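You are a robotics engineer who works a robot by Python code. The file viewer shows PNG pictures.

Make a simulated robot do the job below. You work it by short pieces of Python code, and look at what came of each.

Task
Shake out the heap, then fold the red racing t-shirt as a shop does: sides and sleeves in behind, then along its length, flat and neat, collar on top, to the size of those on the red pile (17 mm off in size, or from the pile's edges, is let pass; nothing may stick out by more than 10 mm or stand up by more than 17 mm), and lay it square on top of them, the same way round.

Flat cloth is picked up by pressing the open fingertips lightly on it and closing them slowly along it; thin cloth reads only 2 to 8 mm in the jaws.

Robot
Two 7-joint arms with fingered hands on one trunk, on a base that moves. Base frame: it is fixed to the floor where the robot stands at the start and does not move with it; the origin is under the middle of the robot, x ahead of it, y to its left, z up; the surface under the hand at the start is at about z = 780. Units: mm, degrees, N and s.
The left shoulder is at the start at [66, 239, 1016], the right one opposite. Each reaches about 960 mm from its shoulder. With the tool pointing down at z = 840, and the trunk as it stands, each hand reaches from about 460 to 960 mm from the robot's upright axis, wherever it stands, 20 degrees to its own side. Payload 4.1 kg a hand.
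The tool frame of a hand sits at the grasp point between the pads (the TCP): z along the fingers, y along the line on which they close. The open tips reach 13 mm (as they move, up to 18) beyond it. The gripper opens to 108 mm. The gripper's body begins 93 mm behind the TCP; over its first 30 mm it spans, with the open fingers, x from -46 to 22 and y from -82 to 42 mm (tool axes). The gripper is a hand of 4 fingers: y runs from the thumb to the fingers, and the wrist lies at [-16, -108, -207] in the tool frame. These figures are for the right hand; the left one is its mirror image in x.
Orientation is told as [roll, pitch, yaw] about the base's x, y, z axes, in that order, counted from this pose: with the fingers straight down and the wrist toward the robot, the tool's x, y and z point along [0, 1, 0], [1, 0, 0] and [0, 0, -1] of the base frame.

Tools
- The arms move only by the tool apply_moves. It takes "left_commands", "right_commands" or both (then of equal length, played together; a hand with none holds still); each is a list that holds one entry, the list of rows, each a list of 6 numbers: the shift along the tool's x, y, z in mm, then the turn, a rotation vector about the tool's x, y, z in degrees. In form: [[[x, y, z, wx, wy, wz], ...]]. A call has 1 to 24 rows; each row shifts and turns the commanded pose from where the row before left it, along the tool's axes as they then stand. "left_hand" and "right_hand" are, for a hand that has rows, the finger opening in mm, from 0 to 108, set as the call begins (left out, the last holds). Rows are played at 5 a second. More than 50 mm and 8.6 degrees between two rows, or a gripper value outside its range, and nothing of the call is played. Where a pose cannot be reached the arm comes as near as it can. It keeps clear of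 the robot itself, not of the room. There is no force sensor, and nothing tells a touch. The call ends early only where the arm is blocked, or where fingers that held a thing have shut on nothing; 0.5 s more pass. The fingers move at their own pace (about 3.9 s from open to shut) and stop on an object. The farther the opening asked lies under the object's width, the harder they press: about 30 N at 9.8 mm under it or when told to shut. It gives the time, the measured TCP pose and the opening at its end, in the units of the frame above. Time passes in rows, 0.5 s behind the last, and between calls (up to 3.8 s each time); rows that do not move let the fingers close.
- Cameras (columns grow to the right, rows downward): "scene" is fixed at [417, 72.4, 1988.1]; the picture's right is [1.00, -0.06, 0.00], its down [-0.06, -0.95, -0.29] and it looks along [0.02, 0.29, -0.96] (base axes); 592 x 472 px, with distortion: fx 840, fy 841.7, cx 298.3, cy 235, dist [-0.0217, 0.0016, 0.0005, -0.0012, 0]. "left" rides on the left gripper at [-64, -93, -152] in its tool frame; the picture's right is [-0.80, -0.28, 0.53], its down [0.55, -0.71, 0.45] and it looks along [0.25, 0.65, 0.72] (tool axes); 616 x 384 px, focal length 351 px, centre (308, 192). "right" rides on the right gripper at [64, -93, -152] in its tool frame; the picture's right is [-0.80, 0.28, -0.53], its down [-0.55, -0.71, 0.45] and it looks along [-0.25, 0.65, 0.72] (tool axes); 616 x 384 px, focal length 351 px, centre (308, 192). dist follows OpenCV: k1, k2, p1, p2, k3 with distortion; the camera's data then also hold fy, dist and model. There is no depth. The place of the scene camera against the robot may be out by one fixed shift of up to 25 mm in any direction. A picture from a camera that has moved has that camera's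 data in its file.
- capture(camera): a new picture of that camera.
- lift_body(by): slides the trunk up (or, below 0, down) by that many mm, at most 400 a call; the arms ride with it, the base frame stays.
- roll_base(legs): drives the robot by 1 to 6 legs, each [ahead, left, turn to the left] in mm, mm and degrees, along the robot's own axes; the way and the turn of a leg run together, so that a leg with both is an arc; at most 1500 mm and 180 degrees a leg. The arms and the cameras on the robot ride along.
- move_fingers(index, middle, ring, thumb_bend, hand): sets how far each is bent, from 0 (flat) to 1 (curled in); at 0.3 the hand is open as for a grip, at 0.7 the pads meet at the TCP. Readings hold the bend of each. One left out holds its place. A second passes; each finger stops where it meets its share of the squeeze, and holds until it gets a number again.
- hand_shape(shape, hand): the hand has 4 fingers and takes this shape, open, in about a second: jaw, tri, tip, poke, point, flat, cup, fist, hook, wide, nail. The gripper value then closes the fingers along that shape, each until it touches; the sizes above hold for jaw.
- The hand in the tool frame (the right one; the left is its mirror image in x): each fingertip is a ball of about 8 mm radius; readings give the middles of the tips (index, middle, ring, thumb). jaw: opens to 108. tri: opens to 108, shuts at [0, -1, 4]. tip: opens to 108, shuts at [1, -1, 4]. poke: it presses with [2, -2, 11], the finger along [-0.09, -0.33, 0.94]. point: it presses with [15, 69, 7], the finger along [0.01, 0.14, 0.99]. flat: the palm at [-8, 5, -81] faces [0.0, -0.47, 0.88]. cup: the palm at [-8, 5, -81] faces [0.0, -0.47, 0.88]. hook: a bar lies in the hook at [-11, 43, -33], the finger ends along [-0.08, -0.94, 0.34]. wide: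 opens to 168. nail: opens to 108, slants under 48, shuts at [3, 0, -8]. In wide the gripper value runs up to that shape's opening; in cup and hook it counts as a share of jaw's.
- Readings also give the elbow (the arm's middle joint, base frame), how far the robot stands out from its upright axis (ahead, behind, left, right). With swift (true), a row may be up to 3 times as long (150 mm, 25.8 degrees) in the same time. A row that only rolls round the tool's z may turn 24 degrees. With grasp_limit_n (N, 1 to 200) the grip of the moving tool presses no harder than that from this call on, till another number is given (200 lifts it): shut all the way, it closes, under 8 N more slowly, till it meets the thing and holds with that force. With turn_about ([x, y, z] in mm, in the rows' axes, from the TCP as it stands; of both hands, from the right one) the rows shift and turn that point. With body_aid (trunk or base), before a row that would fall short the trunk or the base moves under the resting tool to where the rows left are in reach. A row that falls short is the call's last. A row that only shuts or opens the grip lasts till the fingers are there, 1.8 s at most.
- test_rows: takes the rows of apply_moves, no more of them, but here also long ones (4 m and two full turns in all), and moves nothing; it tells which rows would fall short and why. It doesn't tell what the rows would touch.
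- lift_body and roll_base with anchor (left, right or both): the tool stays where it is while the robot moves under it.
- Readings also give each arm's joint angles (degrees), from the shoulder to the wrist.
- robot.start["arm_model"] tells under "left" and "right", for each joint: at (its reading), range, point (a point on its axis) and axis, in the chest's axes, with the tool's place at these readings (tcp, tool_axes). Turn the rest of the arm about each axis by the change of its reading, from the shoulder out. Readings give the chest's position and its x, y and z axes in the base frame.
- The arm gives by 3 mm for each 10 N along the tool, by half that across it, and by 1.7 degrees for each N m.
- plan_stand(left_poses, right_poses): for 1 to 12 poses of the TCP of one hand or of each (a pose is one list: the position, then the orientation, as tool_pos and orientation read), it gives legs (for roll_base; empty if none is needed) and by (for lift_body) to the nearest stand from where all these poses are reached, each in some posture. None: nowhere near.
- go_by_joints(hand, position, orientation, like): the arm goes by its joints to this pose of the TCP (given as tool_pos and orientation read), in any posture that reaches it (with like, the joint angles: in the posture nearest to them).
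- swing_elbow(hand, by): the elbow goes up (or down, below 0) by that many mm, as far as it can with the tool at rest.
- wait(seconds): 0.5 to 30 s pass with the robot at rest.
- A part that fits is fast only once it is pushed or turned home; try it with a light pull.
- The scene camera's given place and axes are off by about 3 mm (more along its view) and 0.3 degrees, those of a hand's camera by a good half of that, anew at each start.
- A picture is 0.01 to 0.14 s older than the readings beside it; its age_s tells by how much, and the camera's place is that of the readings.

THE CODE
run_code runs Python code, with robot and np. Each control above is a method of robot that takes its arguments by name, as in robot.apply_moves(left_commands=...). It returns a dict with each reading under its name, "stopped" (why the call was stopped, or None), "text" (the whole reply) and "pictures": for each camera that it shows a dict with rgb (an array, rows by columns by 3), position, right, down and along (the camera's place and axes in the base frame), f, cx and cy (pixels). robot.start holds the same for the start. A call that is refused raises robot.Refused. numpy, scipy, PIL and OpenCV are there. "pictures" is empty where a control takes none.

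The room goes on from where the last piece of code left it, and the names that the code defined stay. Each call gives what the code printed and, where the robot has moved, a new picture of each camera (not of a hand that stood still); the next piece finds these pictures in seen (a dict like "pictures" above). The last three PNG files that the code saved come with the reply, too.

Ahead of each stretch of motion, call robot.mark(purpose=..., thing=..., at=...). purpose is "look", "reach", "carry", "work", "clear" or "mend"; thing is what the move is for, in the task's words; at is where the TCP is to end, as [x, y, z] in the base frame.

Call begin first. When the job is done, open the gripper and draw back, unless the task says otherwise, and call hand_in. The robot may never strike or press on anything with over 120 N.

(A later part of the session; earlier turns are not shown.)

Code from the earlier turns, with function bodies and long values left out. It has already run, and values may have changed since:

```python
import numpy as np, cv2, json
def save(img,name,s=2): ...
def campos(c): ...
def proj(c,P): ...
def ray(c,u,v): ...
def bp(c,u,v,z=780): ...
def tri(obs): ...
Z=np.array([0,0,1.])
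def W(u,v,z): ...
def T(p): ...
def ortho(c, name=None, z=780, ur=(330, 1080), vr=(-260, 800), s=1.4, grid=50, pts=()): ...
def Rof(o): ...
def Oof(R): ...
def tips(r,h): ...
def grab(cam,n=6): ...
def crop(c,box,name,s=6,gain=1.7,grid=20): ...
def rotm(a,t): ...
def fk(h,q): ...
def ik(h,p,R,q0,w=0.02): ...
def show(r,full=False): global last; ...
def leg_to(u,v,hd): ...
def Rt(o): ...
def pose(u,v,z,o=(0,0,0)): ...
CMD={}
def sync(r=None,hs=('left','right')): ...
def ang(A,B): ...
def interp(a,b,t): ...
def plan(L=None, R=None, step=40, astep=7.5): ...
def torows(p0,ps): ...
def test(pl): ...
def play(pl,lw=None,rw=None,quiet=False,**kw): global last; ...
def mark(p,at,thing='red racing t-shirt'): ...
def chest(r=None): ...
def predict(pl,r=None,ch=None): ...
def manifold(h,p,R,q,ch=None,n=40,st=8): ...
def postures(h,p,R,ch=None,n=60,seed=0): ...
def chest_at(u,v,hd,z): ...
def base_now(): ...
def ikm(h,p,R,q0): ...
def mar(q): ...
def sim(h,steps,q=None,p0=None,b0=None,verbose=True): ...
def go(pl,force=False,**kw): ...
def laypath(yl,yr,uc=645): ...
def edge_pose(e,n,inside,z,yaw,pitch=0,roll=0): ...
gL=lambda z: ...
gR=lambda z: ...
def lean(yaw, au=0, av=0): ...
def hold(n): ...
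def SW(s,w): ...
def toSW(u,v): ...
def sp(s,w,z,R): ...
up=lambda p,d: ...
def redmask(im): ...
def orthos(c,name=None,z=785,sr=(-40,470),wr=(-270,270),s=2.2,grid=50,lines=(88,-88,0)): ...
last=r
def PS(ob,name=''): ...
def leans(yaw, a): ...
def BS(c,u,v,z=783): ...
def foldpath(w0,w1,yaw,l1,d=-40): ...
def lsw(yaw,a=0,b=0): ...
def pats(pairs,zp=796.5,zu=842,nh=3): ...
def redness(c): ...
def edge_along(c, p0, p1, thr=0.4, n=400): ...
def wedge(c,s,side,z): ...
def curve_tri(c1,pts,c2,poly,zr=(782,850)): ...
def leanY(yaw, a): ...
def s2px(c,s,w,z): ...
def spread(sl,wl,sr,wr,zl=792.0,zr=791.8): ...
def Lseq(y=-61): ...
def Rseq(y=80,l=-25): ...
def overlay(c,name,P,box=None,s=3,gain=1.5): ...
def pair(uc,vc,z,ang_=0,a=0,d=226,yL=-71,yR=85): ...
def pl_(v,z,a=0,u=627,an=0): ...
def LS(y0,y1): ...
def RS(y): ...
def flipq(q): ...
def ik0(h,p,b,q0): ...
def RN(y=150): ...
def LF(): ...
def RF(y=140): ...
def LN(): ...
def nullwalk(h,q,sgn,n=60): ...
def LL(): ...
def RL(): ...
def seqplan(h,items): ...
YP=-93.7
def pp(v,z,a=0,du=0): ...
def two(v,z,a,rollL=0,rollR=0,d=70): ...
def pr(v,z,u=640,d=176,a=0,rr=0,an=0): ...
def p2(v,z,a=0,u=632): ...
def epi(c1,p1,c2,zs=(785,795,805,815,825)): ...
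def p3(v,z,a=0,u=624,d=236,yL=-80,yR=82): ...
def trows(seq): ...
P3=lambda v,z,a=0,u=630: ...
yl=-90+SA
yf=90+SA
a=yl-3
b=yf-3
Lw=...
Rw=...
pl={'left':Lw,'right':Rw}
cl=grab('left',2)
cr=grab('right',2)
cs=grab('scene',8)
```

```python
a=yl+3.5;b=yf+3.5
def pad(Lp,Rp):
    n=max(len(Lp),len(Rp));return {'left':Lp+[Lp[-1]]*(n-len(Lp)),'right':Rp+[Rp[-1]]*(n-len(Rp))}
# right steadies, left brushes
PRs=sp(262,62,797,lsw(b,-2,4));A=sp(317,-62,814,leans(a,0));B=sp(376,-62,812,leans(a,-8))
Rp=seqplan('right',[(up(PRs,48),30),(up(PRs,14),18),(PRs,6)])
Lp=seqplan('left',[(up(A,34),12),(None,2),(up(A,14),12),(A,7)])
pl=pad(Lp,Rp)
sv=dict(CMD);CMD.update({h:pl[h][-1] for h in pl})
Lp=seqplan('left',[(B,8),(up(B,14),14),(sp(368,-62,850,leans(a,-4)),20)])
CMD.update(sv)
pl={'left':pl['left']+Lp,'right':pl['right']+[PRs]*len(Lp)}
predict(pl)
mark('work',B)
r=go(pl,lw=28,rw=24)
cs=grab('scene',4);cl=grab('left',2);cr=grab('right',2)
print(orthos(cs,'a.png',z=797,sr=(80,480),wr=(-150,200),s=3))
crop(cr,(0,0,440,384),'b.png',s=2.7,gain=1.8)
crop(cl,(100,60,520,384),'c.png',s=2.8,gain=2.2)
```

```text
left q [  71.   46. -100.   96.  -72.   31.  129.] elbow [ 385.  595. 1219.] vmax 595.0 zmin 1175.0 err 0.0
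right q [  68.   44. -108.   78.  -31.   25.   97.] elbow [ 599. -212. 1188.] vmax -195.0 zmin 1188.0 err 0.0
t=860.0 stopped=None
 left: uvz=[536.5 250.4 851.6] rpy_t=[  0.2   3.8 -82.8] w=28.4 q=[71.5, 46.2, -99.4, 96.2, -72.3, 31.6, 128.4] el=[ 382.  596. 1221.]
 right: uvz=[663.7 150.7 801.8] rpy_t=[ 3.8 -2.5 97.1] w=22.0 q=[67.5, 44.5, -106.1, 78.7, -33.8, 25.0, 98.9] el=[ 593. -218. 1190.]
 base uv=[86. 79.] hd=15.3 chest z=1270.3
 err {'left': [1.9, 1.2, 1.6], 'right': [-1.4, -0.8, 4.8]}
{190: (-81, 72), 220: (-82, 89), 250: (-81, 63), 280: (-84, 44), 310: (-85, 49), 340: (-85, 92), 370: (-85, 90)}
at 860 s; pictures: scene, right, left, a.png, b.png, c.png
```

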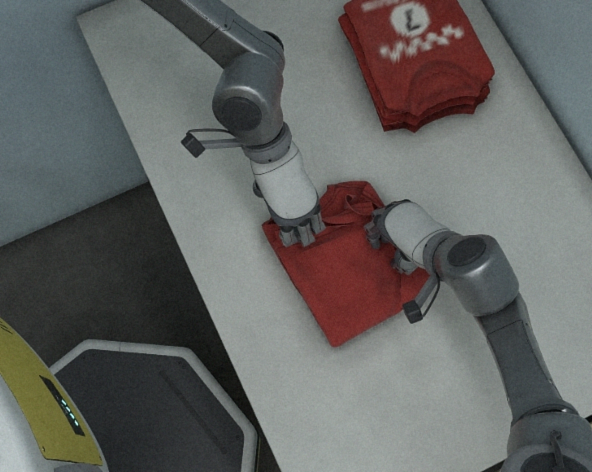

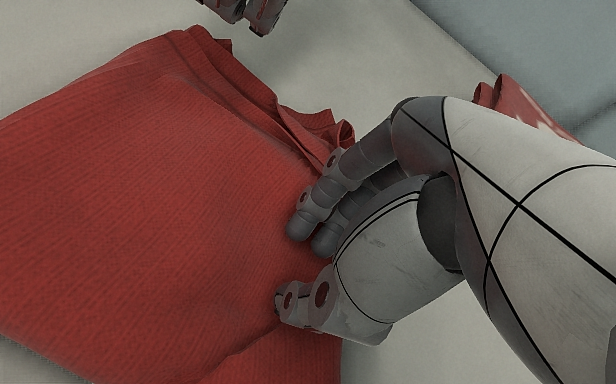

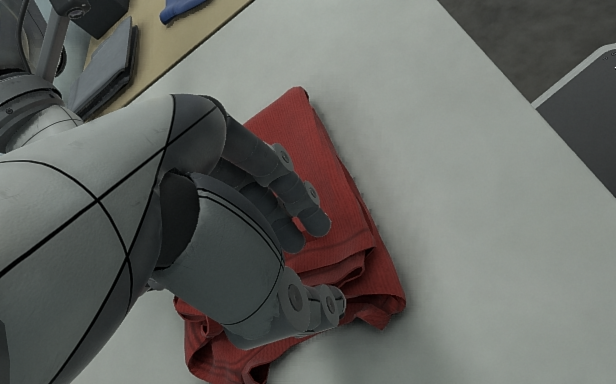

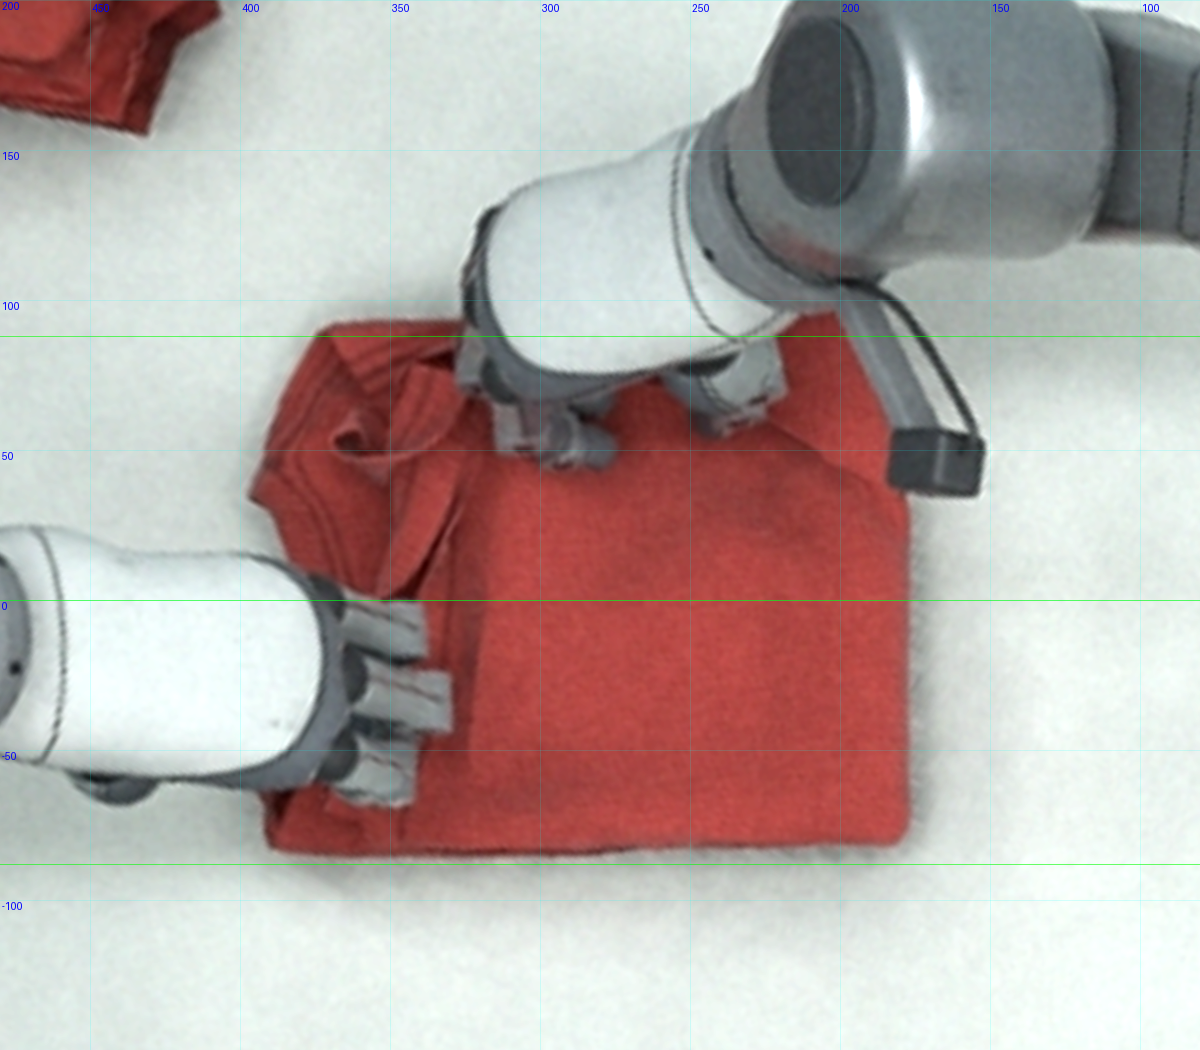

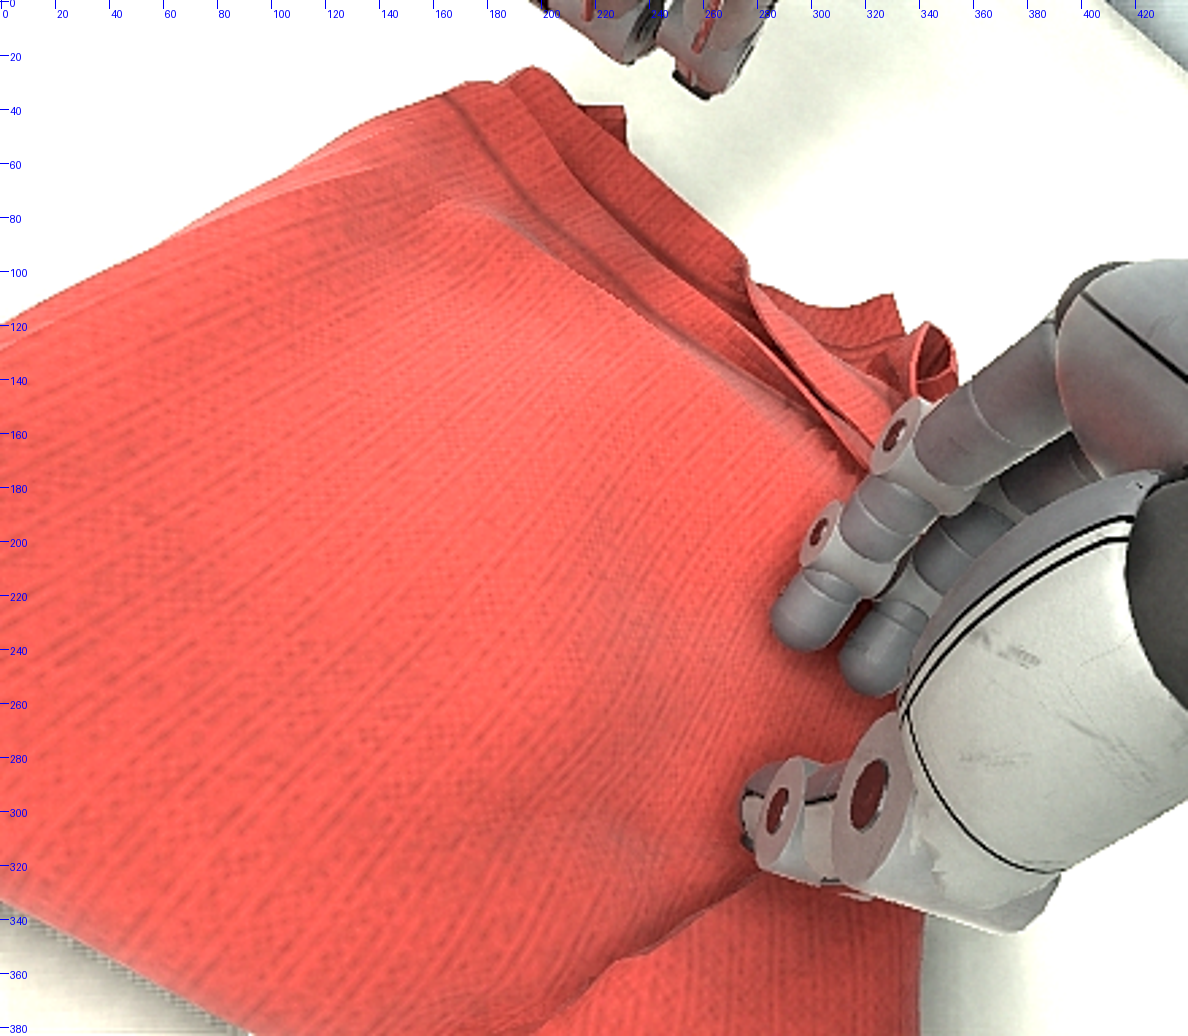

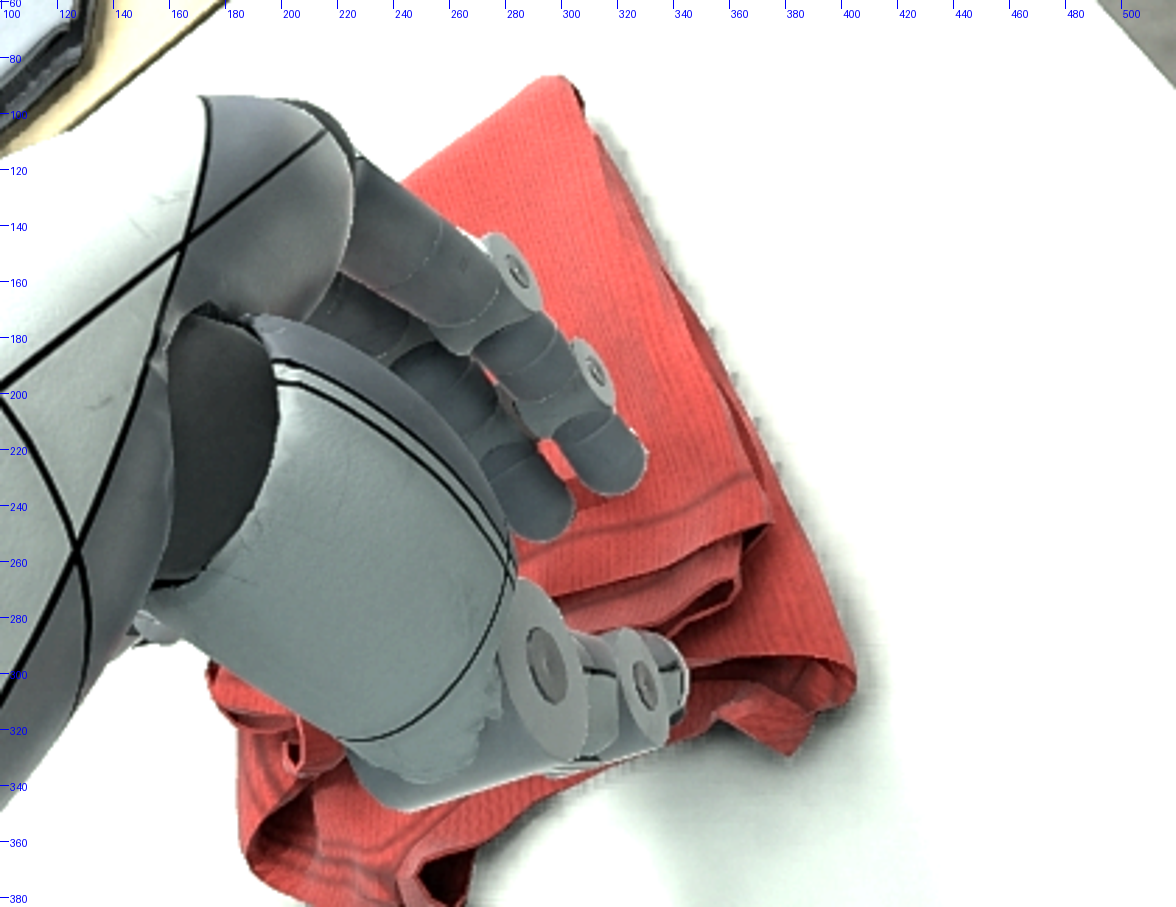

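```python
PLs=sp(295,-64,799,lsw(a,0,4));A=sp(330,50,816,leans(b,2));B=sp(388,46,812,leans(b,-8))
Lp=seqplan('left',[(up(PLs,48),30),(up(PLs,14),18),(PLs,6)])
Rp=seqplan('right',[(up(PRs,48),20),(up(A,34),28),(up(A,14),12),(A,7)])
pl=pad(Lp,Rp)
sv=dict(CMD);CMD.update({h:pl[h][-1] for h in pl})
Rp=seqplan('right',[(B,8),(up(B,14),14),(sp(372,52,856,leans(b,-4)),20)])
CMD.update(sv)
pl={'left':pl['left']+[PLs]*len(Rp),'right':pl['right']+Rp}
predict(pl)
mark('work',B)
r=go(pl)
cs=grab('scene',4);cl=grab('left',2);cr=grab('right',2)
print(orthos(cs,'a.png',z=797,sr=(80,480),wr=(-150,200),s=3))
crop(cr,(0,60,440,384),'b.png',s=2.7,gain=1.8)
crop(cl,(100,60,520,384),'c.png',s=2.8,gain=2.2)
```

```text
left q [ 65.  35. -98.  86. -69.  31. 125.] elbow [ 406.  543. 1156.] vmax 581.0 zmin 1156.0 err 0.0
right q [  78.   35. -110.   80.  -35.   17.  111.] elbow [ 615. -137. 1229.] vmax -137.0 zmin 1168.0 err 0.0
t=864.8 stopped=None
 left: uvz=[539.3 177.7 801.2] rpy_t=[ -4.    0.3 -82.9] w=27.0 q=[66.2, 35.0, -98.3, 86.7, -69.0, 30.5, 126.3] el=[ 407.  544. 1161.]
 right: uvz=[645.8 258.7 856.2] rpy_t=[-0.2 -4.2 97.1] w=22.0 q=[78.6, 36.0, -111.0, 81.9, -34.5, 15.7, 110.6] el=[ 614. -140. 1235.]
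 base uv=[86. 79.] hd=15.3 chest z=1270.3
 err {'left': [2.1, 1.5, 2.2], 'right': [-2.2, -1.9, 0.2]}
{190: (-82, 78), 220: (-83, 101), 250: (-82, 98), 280: (-86, 94), 310: (-85, 93), 340: (-85, 85), 370: (-85, 57)}
at 865 s; pictures: scene, right, left, a.png, b.png, c.png
```

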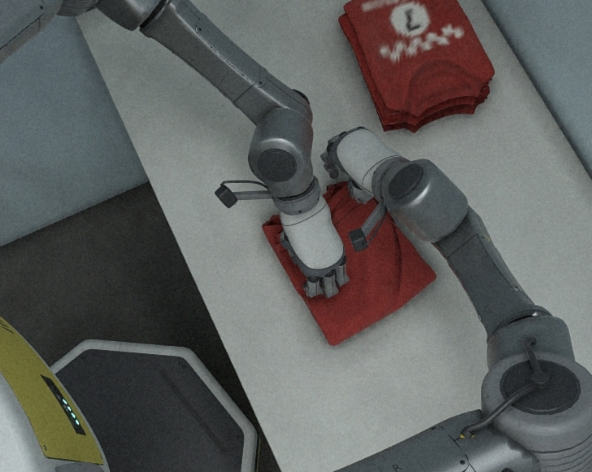

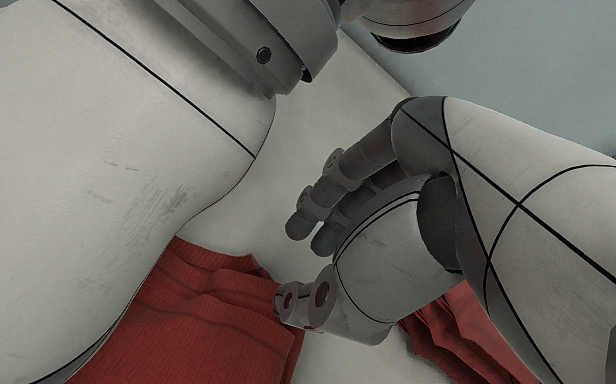

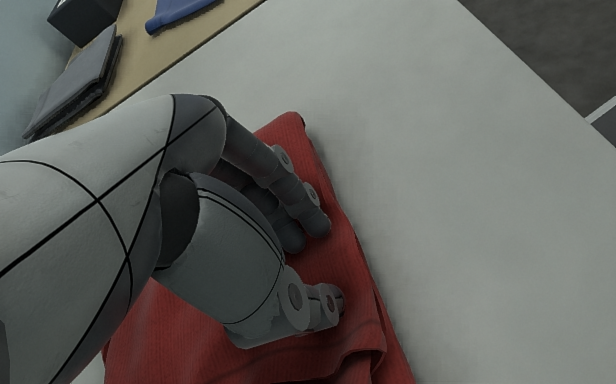

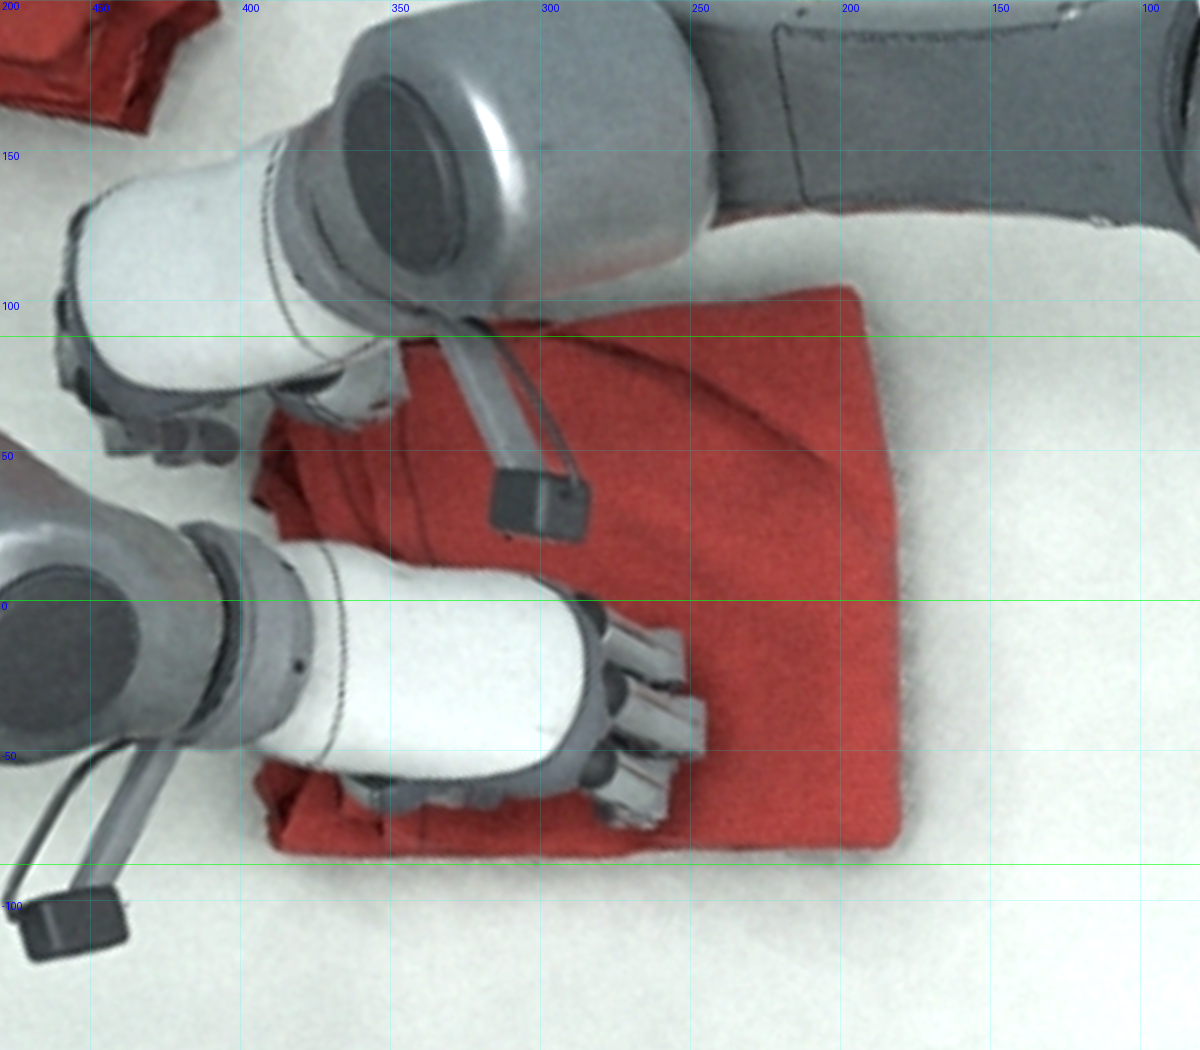

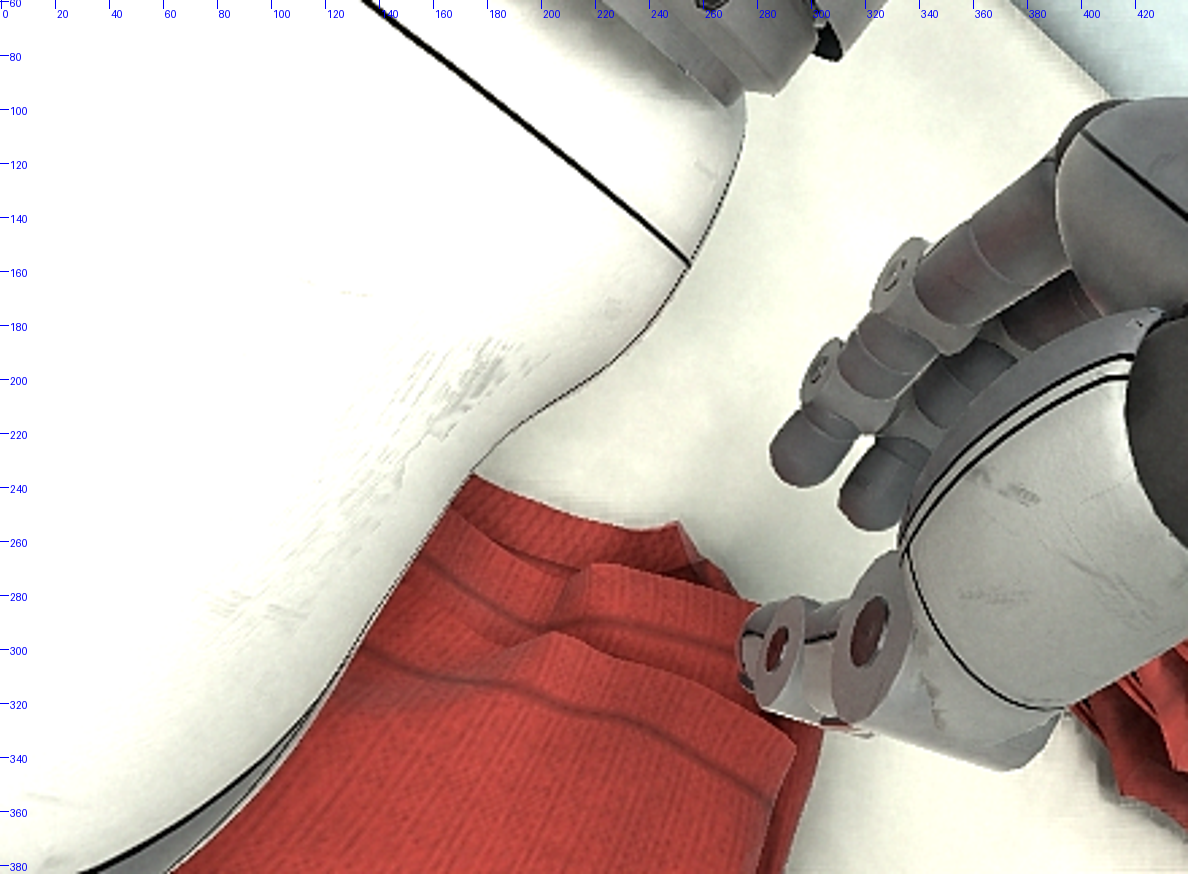

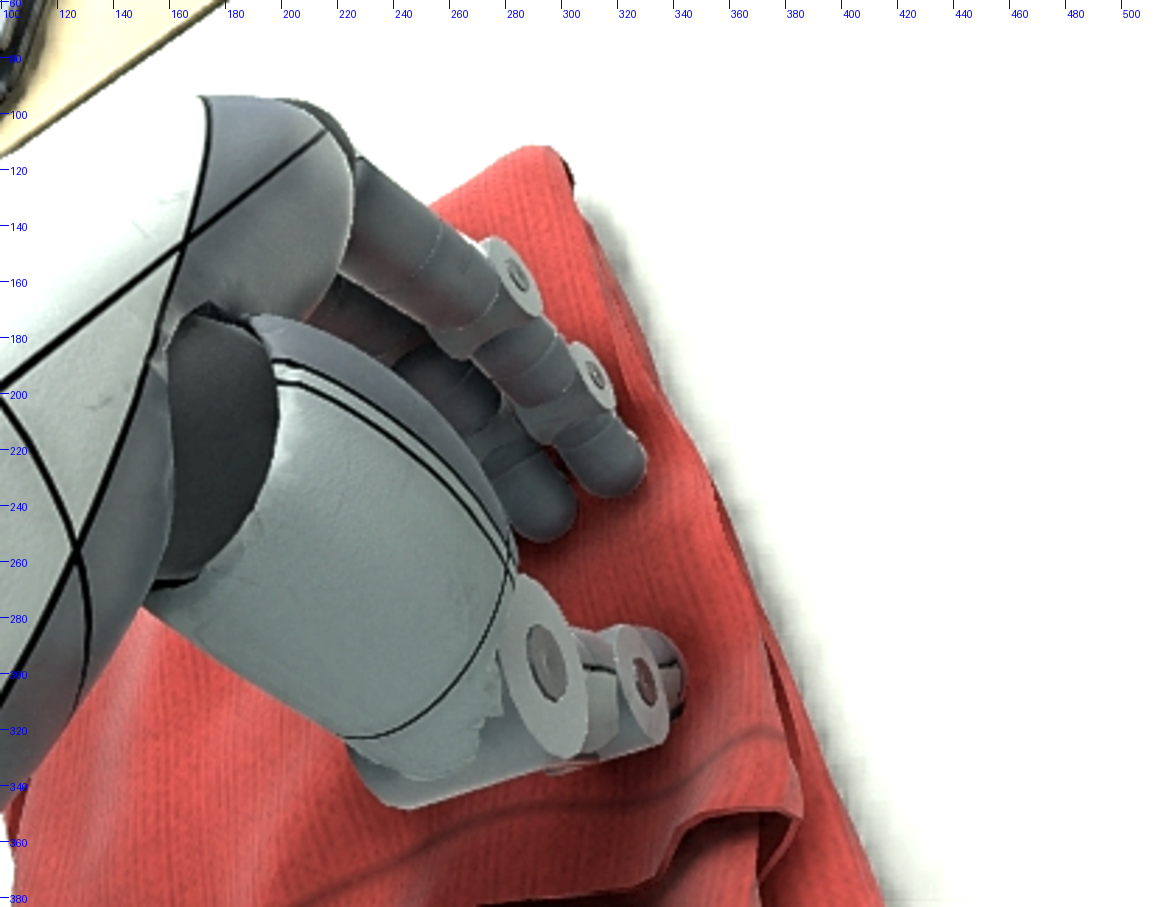

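```python
yl0,yf0=yl,yf;yl,yf=a,b
pre=plan(L=[up(PLs,44)],R=[sp(320,62,858,leans(b,-3))],step=20)
sv=dict(CMD);CMD.update({h:pre[h][-1] for h in pre})
pl=pats([((215,-30),(192,66)),((213,-73),(183,16))],zp=797.5,zu=846)
CMD.update(sv);pl={h:pre[h]+pl[h] for h in pl};yl,yf=yl0,yf0
predict(pl)
mark('work',pl['right'][-3])
r=go(pl,lw=22,rw=22)
cs=grab('scene',6);cl=grab('left',2);cr=grab('right',2)
print(orthos(cs,'a.png',z=800,sr=(80,480),wr=(-150,200),s=3))
crop(cr,(100,0,500,384),'b.png',s=2.7,gain=1.8)
```

```text
left q [  75.   27. -102.   88.  -73.   27.  142.] elbow [ 455.  485. 1195.] vmax 552.0 zmin 1145.0 err 0.0
right q [  69.   58. -109.   95.  -37.   22.   99.] elbow [ 576. -297. 1236.] vmax -151.0 zmin 1190.0 err 0.0
t=872.2 stopped=None
 left: uvz=[533.5  95.3 841.2] rpy_t=[ -4.    0.3 -82.9] w=23.0 q=[76.3, 26.9, -102.5, 89.2, -72.1, 26.4, 142.5] el=[ 454.  486. 1201.]
 right: uvz=[622.3  68.5 840.3] rpy_t=[ 3.9 -2.2 96.9] w=21.6 q=[68.9, 59.2, -108.3, 96.0, -38.9, 21.8, 101.0] el=[ 571. -301. 1237.]
 base uv=[86. 79.] hd=15.3 chest z=1267.9
 err {'left': [-0.0, 1.4, 1.2], 'right': [-2.0, -1.2, 0.3]}
{190: (-12, 28), 220: (-83, -73), 250: (-83, 96), 280: (-86, 91), 310: (-87, 92), 340: (-85, 92), 370: (-86, 90)}
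at 872 s; pictures: scene, right, left, a.png, b.png
```

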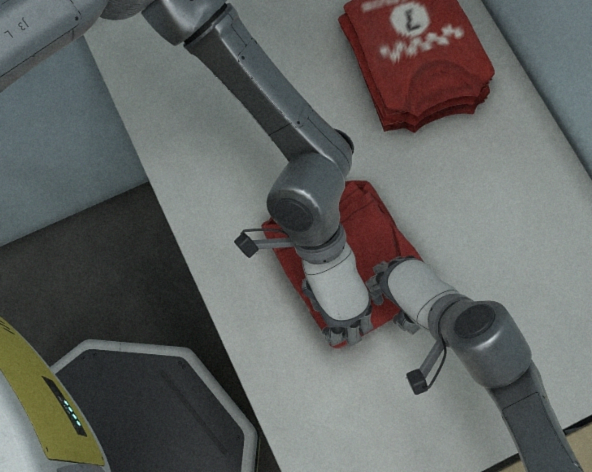

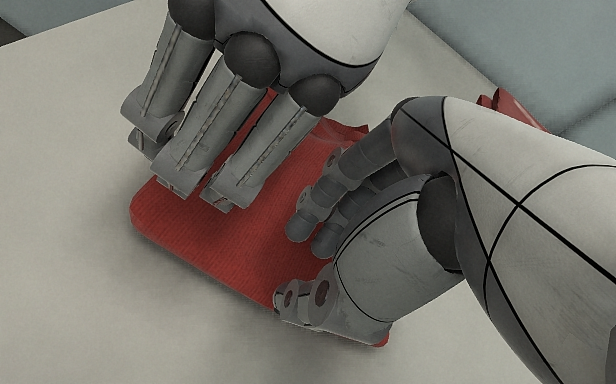

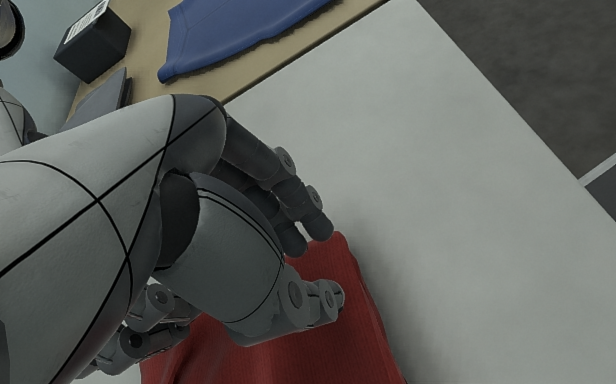

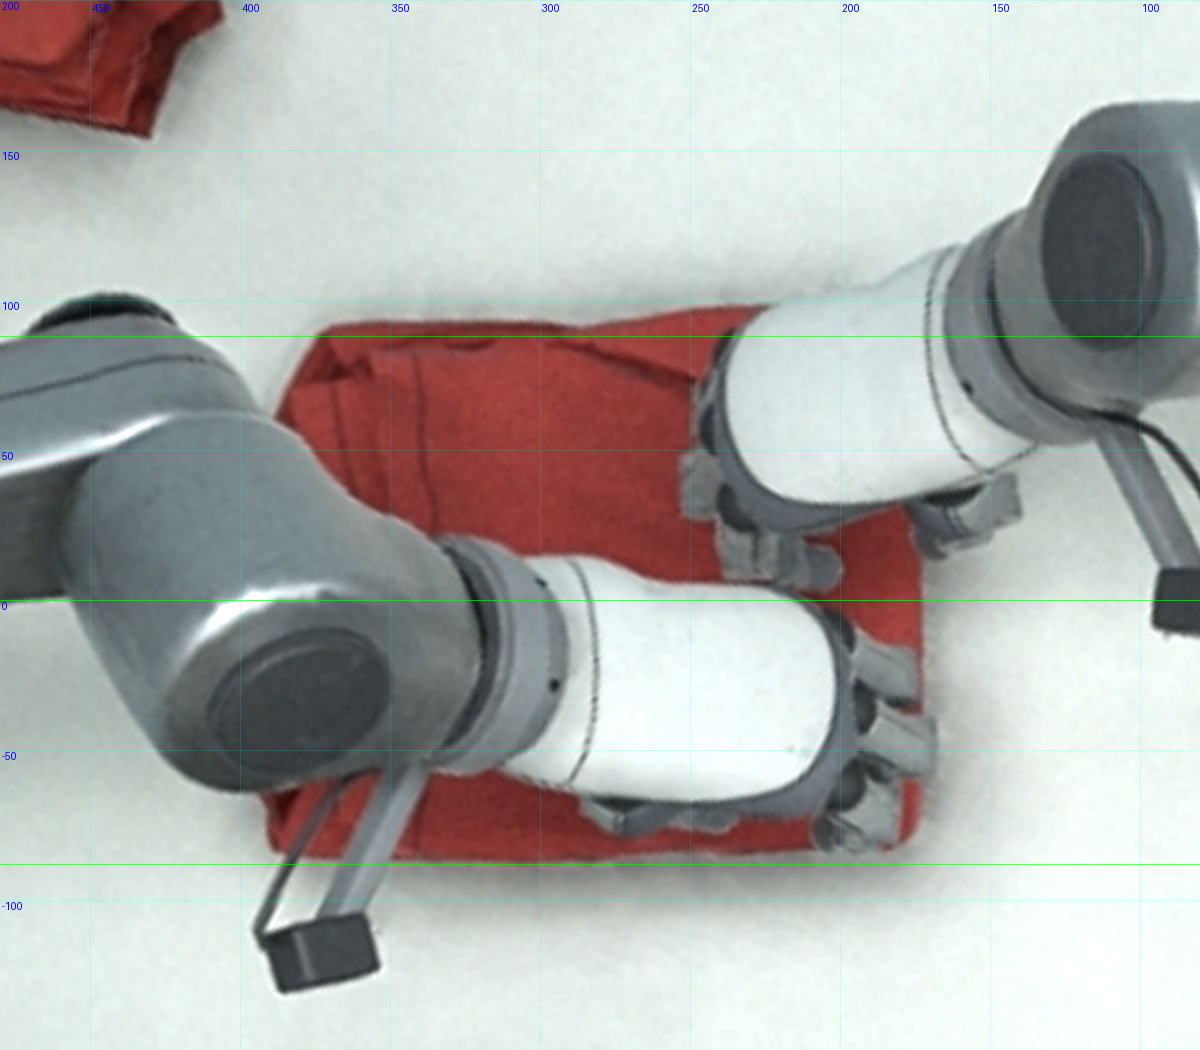

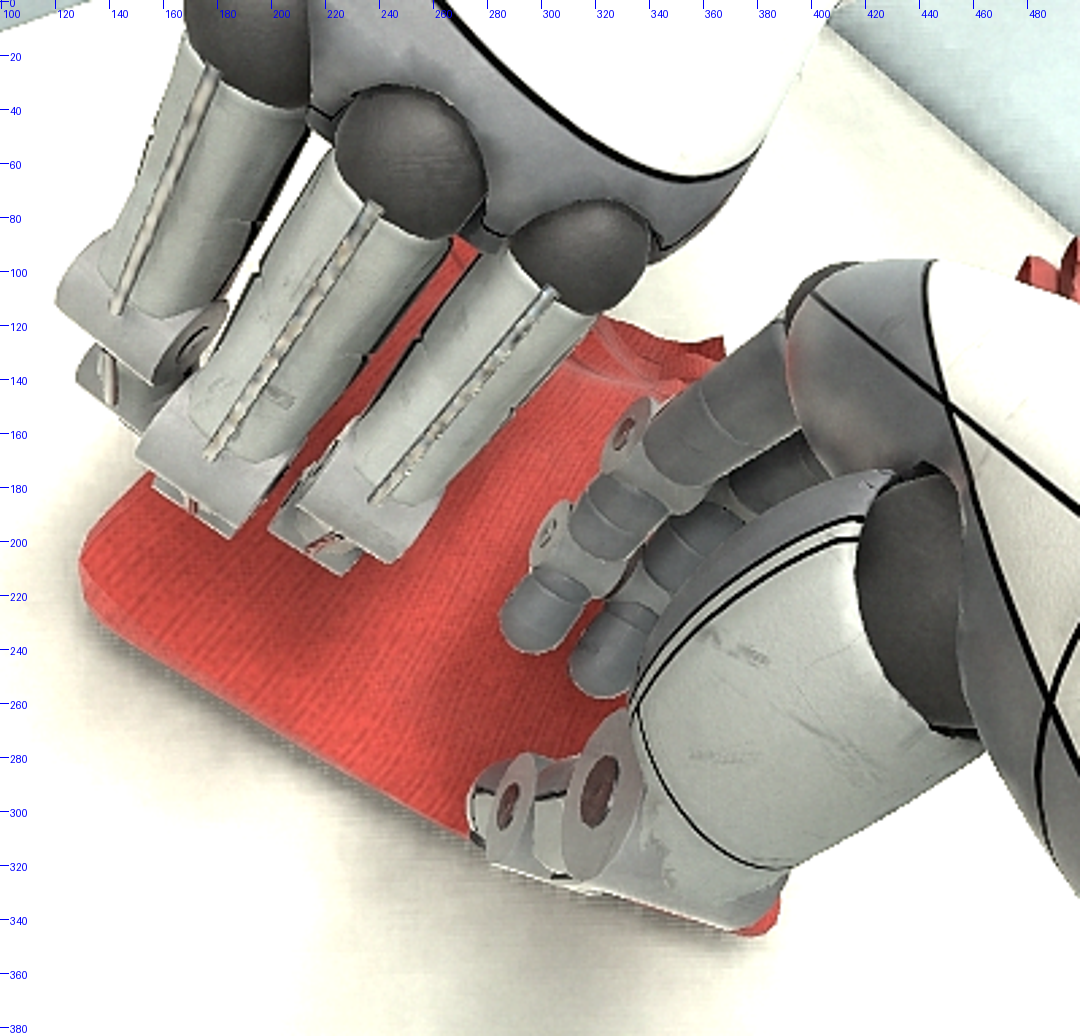

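```python
def tw(v,z,a,rL=0,rR=0,d=71,du=-5,yR=0,yL=0):
    uc=843+(v-305)*0.0647+du
    return pose(uc-d,v+d*0.0647,z,lean(YP+yL,rL,a)),pose(uc+d,v-d*0.0647,z,lean(YP+180+yR,rR,a))
GL=sp(360,-72,792.5,leans(yl,0));GR=sp(356,70,792.5,leans(yf,0))
def hang(s,z,w=0): return sp(s+2,w-72,z,leans(yl,0)),sp(s-2,w+70,z,leans(yf,0))
for b in [(110,220,22,1268),(110,260,22,1268),(110,240,15,1268),(110,260,28,1268),(110,280,20,1230),(110,240,22,1200)]:
  for rL,rR in [(0,-20),(-8,-14)]:
    P=[tw(531,1040,0,rL,rR),tw(531,1006,-3,rL,rR),tw(480,985,-10,rL,rR),tw(420,930,-18,rL,rR),tw(378,880,-24,rL,rR),tw(365,866,-26,rL,rR),tw(300,862,5,rL,rR)]
    out=[]
    for i,h in enumerate(['left','right']):
        q,res=sim(h,[((GL,GR)[i],None),(hang(200,1000)[i],None),(tw(380,1040,0,rL,rR,du=-90)[i],b)]+[(p[i],None) for p in P],verbose=False)
        res=np.array(res)[2:];out.append((h[0],res[:,0].max().round(1),res[:,1].max().round(0),res[:,2].min().round(0)))
    print(b,rL,rR,[tuple(x if isinstance(x,str) else float(x) for x in o) for o in out])
```

```text
(110, 220, 22, 1268) 0 -20 [('l', 1.4, 674.0, 0.0), ('r', 0.0, 171.0, 21.0)]
(110, 220, 22, 1268) -8 -14 [('l', 0.0, 696.0, 26.0), ('r', 0.0, 196.0, 18.0)]
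(110, 260, 22, 1268) 0 -20 [('l', 6.5, 693.0, 0.0), ('r', 0.0, 166.0, 22.0)]
(110, 260, 22, 1268) -8 -14 [('l', 0.0, 717.0, 21.0), ('r', 0.0, 181.0, 28.0)]
(110, 240, 15, 1268) 0 -20 [('l', 0.0, 707.0, 28.0), ('r', 0.0, 203.0, 14.0)]
(110, 240, 15, 1268) -8 -14 [('l', 0.0, 728.0, 28.0), ('r', 9.1, 209.0, 0.0)]
(110, 260, 28, 1268) 0 -20 [('l', 26.0, 669.0, 0.0), ('r', 0.0, 158.0, 17.0)]
(110, 260, 28, 1268) -8 -14 [('l', 2.3, 695.0, 0.0), ('r', 0.0, 166.0, 24.0)]
(110, 280, 20, 1230) 0 -20 [('l', 0.0, 711.0, 10.0), ('r', 0.0, 167.0, 24.0)]
(110, 280, 20, 1230) -8 -14 [('l', 0.0, 735.0, 26.0), ('r', 0.0, 183.0, 29.0)]
(110, 240, 22, 1200) 0 -20 [('l', 0.0, 684.0, 8.0), ('r', 0.0, 165.0, 23.0)]
(110, 240, 22, 1200) -8 -14 [('l', 0.0, 707.0, 29.0), ('r', 0.0, 184.0, 27.0)]
at 872 s; pictures: none, as the robot has not moved
```

```python
import itertools
res_all=[]
q0={}
for i,h in enumerate(['left','right']):
    q0[h],_=sim(h,[((GL,GR)[i],None),(hang(200,1000)[i],None)],verbose=False)
print(q0)
for bv,hd,cz,a0,rL,rR in itertools.product([170,200,230],[18,24],[1200,1268],[-16,-26],[0,-6],[-14]):
    b=(110,bv,hd,cz)
    P=[tw(531,1040,a0,rL,rR),tw(531,1006,a0,rL,rR),tw(420,930,-24,rL,rR),tw(365,866,-26,rL,rR),tw(300,862,3,rL,rR)]
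    o=[]
    for i,h in enumerate(['left','right']):
        q,res=sim(h,[(tw(380,1040,a0,rL,rR,du=-90)[i],b)]+[(p[i],None) for p in P],q=q0[h],p0=hang(200,1000)[i],verbose=False)
        res=np.array(res);o+=[res[:,0].max().round(1),res[:,1].max().round(0),res[:,2].min().round(0)]
    res_all.append((b,a0,rL,rR,[float(x) for x in o]))
for x in sorted(res_all,key=lambda x:(x[4][0]+x[4][3]>1,x[4][1]))[:24]: print(x)
```

```text
{'left': array([ 90.78321286,  32.78538653, -95.98393649,  99.8999325 ,
       -68.36432135,  32.90373312, 148.70968431]), 'right': array([  91.4993072 ,   63.96377673, -114.401887  ,   99.0076111 ,
        -36.96451346,   28.1911971 ,  113.92300713])}
((110, 170, 24, 1200), -26, 0, -14, [0.5, 579.0, 2.0, 0.0, 101.0, 32.0])
((110, 200, 24, 1200), -26, 0, -14, [0.0, 592.0, 8.0, 0.0, 92.0, 35.0])
((110, 170, 24, 1200), -26, -6, -14, [0.0, 599.0, 26.0, 0.0, 101.0, 32.0])
((110, 170, 24, 1268), -26, -6, -14, [0.0, 600.0, 19.0, 0.0, 124.0, 23.0])
((110, 170, 18, 1200), -26, 0, -14, [0.0, 601.0, 27.0, 0.2, 147.0, 8.0])
((110, 230, 24, 1200), -26, 0, -14, [0.0, 605.0, 6.0, 0.0, 88.0, 35.0])
((110, 200, 24, 1200), -26, -6, -14, [0.0, 613.0, 27.0, 0.0, 92.0, 35.0])
((110, 200, 24, 1268), -26, -6, -14, [0.0, 614.0, 18.0, 0.0, 108.0, 34.0])
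((110, 200, 18, 1200), -26, 0, -14, [0.0, 616.0, 27.0, 0.0, 129.0, 23.0])
((110, 200, 18, 1268), -26, 0, -14, [0.0, 617.0, 22.0, 0.1, 164.0, 11.0])
((110, 170, 18, 1200), -26, -6, -14, [0.0, 619.0, 27.0, 0.2, 147.0, 8.0])
((110, 200, 24, 1200), -16, 0, -14, [0.7, 620.0, 0.0, 0.0, 120.0, 34.0])
((110, 170, 24, 1200), -16, -6, -14, [0.0, 624.0, 21.0, 0.0, 132.0, 25.0])
((110, 170, 24, 1268), -16, -6, -14, [0.0, 626.0, 19.0, 0.0, 152.0, 16.0])
((110, 230, 24, 1200), -26, -6, -14, [0.0, 626.0, 25.0, 0.0, 88.0, 35.0])
((110, 230, 24, 1268), -26, -6, -14, [0.0, 628.0, 16.0, 0.0, 101.0, 35.0])
((110, 230, 18, 1200), -26, 0, -14, [0.0, 629.0, 27.0, 0.0, 114.0, 34.0])
((110, 230, 18, 1268), -26, 0, -14, [0.0, 630.0, 20.0, 0.0, 135.0, 26.0])
((110, 230, 24, 1200), -16, 0, -14, [0.1, 634.0, 6.0, 0.0, 114.0, 34.0])
((110, 200, 18, 1200), -26, -6, -14, [0.0, 635.0, 27.0, 0.0, 129.0, 23.0])
((110, 200, 18, 1268), -26, -6, -14, [0.0, 636.0, 27.0, 0.1, 164.0, 11.0])
((110, 200, 24, 1200), -16, -6, -14, [0.0, 639.0, 26.0, 0.0, 120.0, 34.0])
((110, 200, 24, 1268), -16, -6, -14, [0.0, 640.0, 18.0, 0.0, 131.0, 31.0])
((110, 200, 18, 1200), -16, 0, -14, [0.0, 642.0, 26.0, 0.0, 167.0, 13.0])
at 872 s; pictures: none, as the robot has not moved
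```

```python
GL=sp(360,-71,792.5,leans(yl,0));GR=sp(356,69,792.5,leans(yf,0))
mark('reach',up(GL,56))
pl=plan(L=[sp(290,-72,856,leans(yl+1,0)),up(GL,56)],R=[sp(270,50,858,leans(yf+1,0)),up(GR,56)],step=[30,24]);predict(pl)
r=go(pl,lw=52,rw=52)
cs=grab('scene',6);cl=grab('left',2);cr=grab('right',2)
print(orthos(cs,'a.png',z=800,sr=(80,480),wr=(-150,200),s=3))
overlay(cl,'b.png',tips(last,'left')-Z*54,box=(180,60,500,384),s=3.4,gain=2.1)
overlay(cr,'c.png',tips(last,'right')-Z*54,box=(100,150,400,384),s=4,gain=1.8)
```

```text
left q [ 68.  47. -97.  96. -67.  32. 119.] elbow [ 373.  601. 1201.] vmax 601.0 zmin 1201.0 err 0.0
right q [  81.   34. -115.   78.  -35.   17.  116.] elbow [ 619. -128. 1244.] vmax -128.0 zmin 1239.0 err 0.0
t=875.1 stopped=None
 left: uvz=[527.  242.3 849.2] rpy_t=[ -0.4  -0.1 -86. ] w=50.0 q=[68.2, 47.0, -97.3, 96.7, -67.2, 32.1, 119.6] el=[ 371.  603. 1203.]
 right: uvz=[664.1 244.3 848.3] rpy_t=[-0.1 -0.1 93.5] w=51.1 q=[81.9, 35.4, -115.6, 80.3, -34.7, 15.5, 116.1] el=[ 616. -130. 1250.]
 base uv=[86. 79.] hd=15.3 chest z=1267.9
 err {'left': [0.9, 1.7, 0.7], 'right': [-1.9, -1.4, -0.2]}
{190: (-83, 96), 220: (-83, 98), 250: (-83, 97), 280: (-86, 91), 310: (-87, 34), 340: (-85, 77), 370: (-86, 73)}
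at 875 s; pictures: scene, right, left, a.png, b.png, c.png
```

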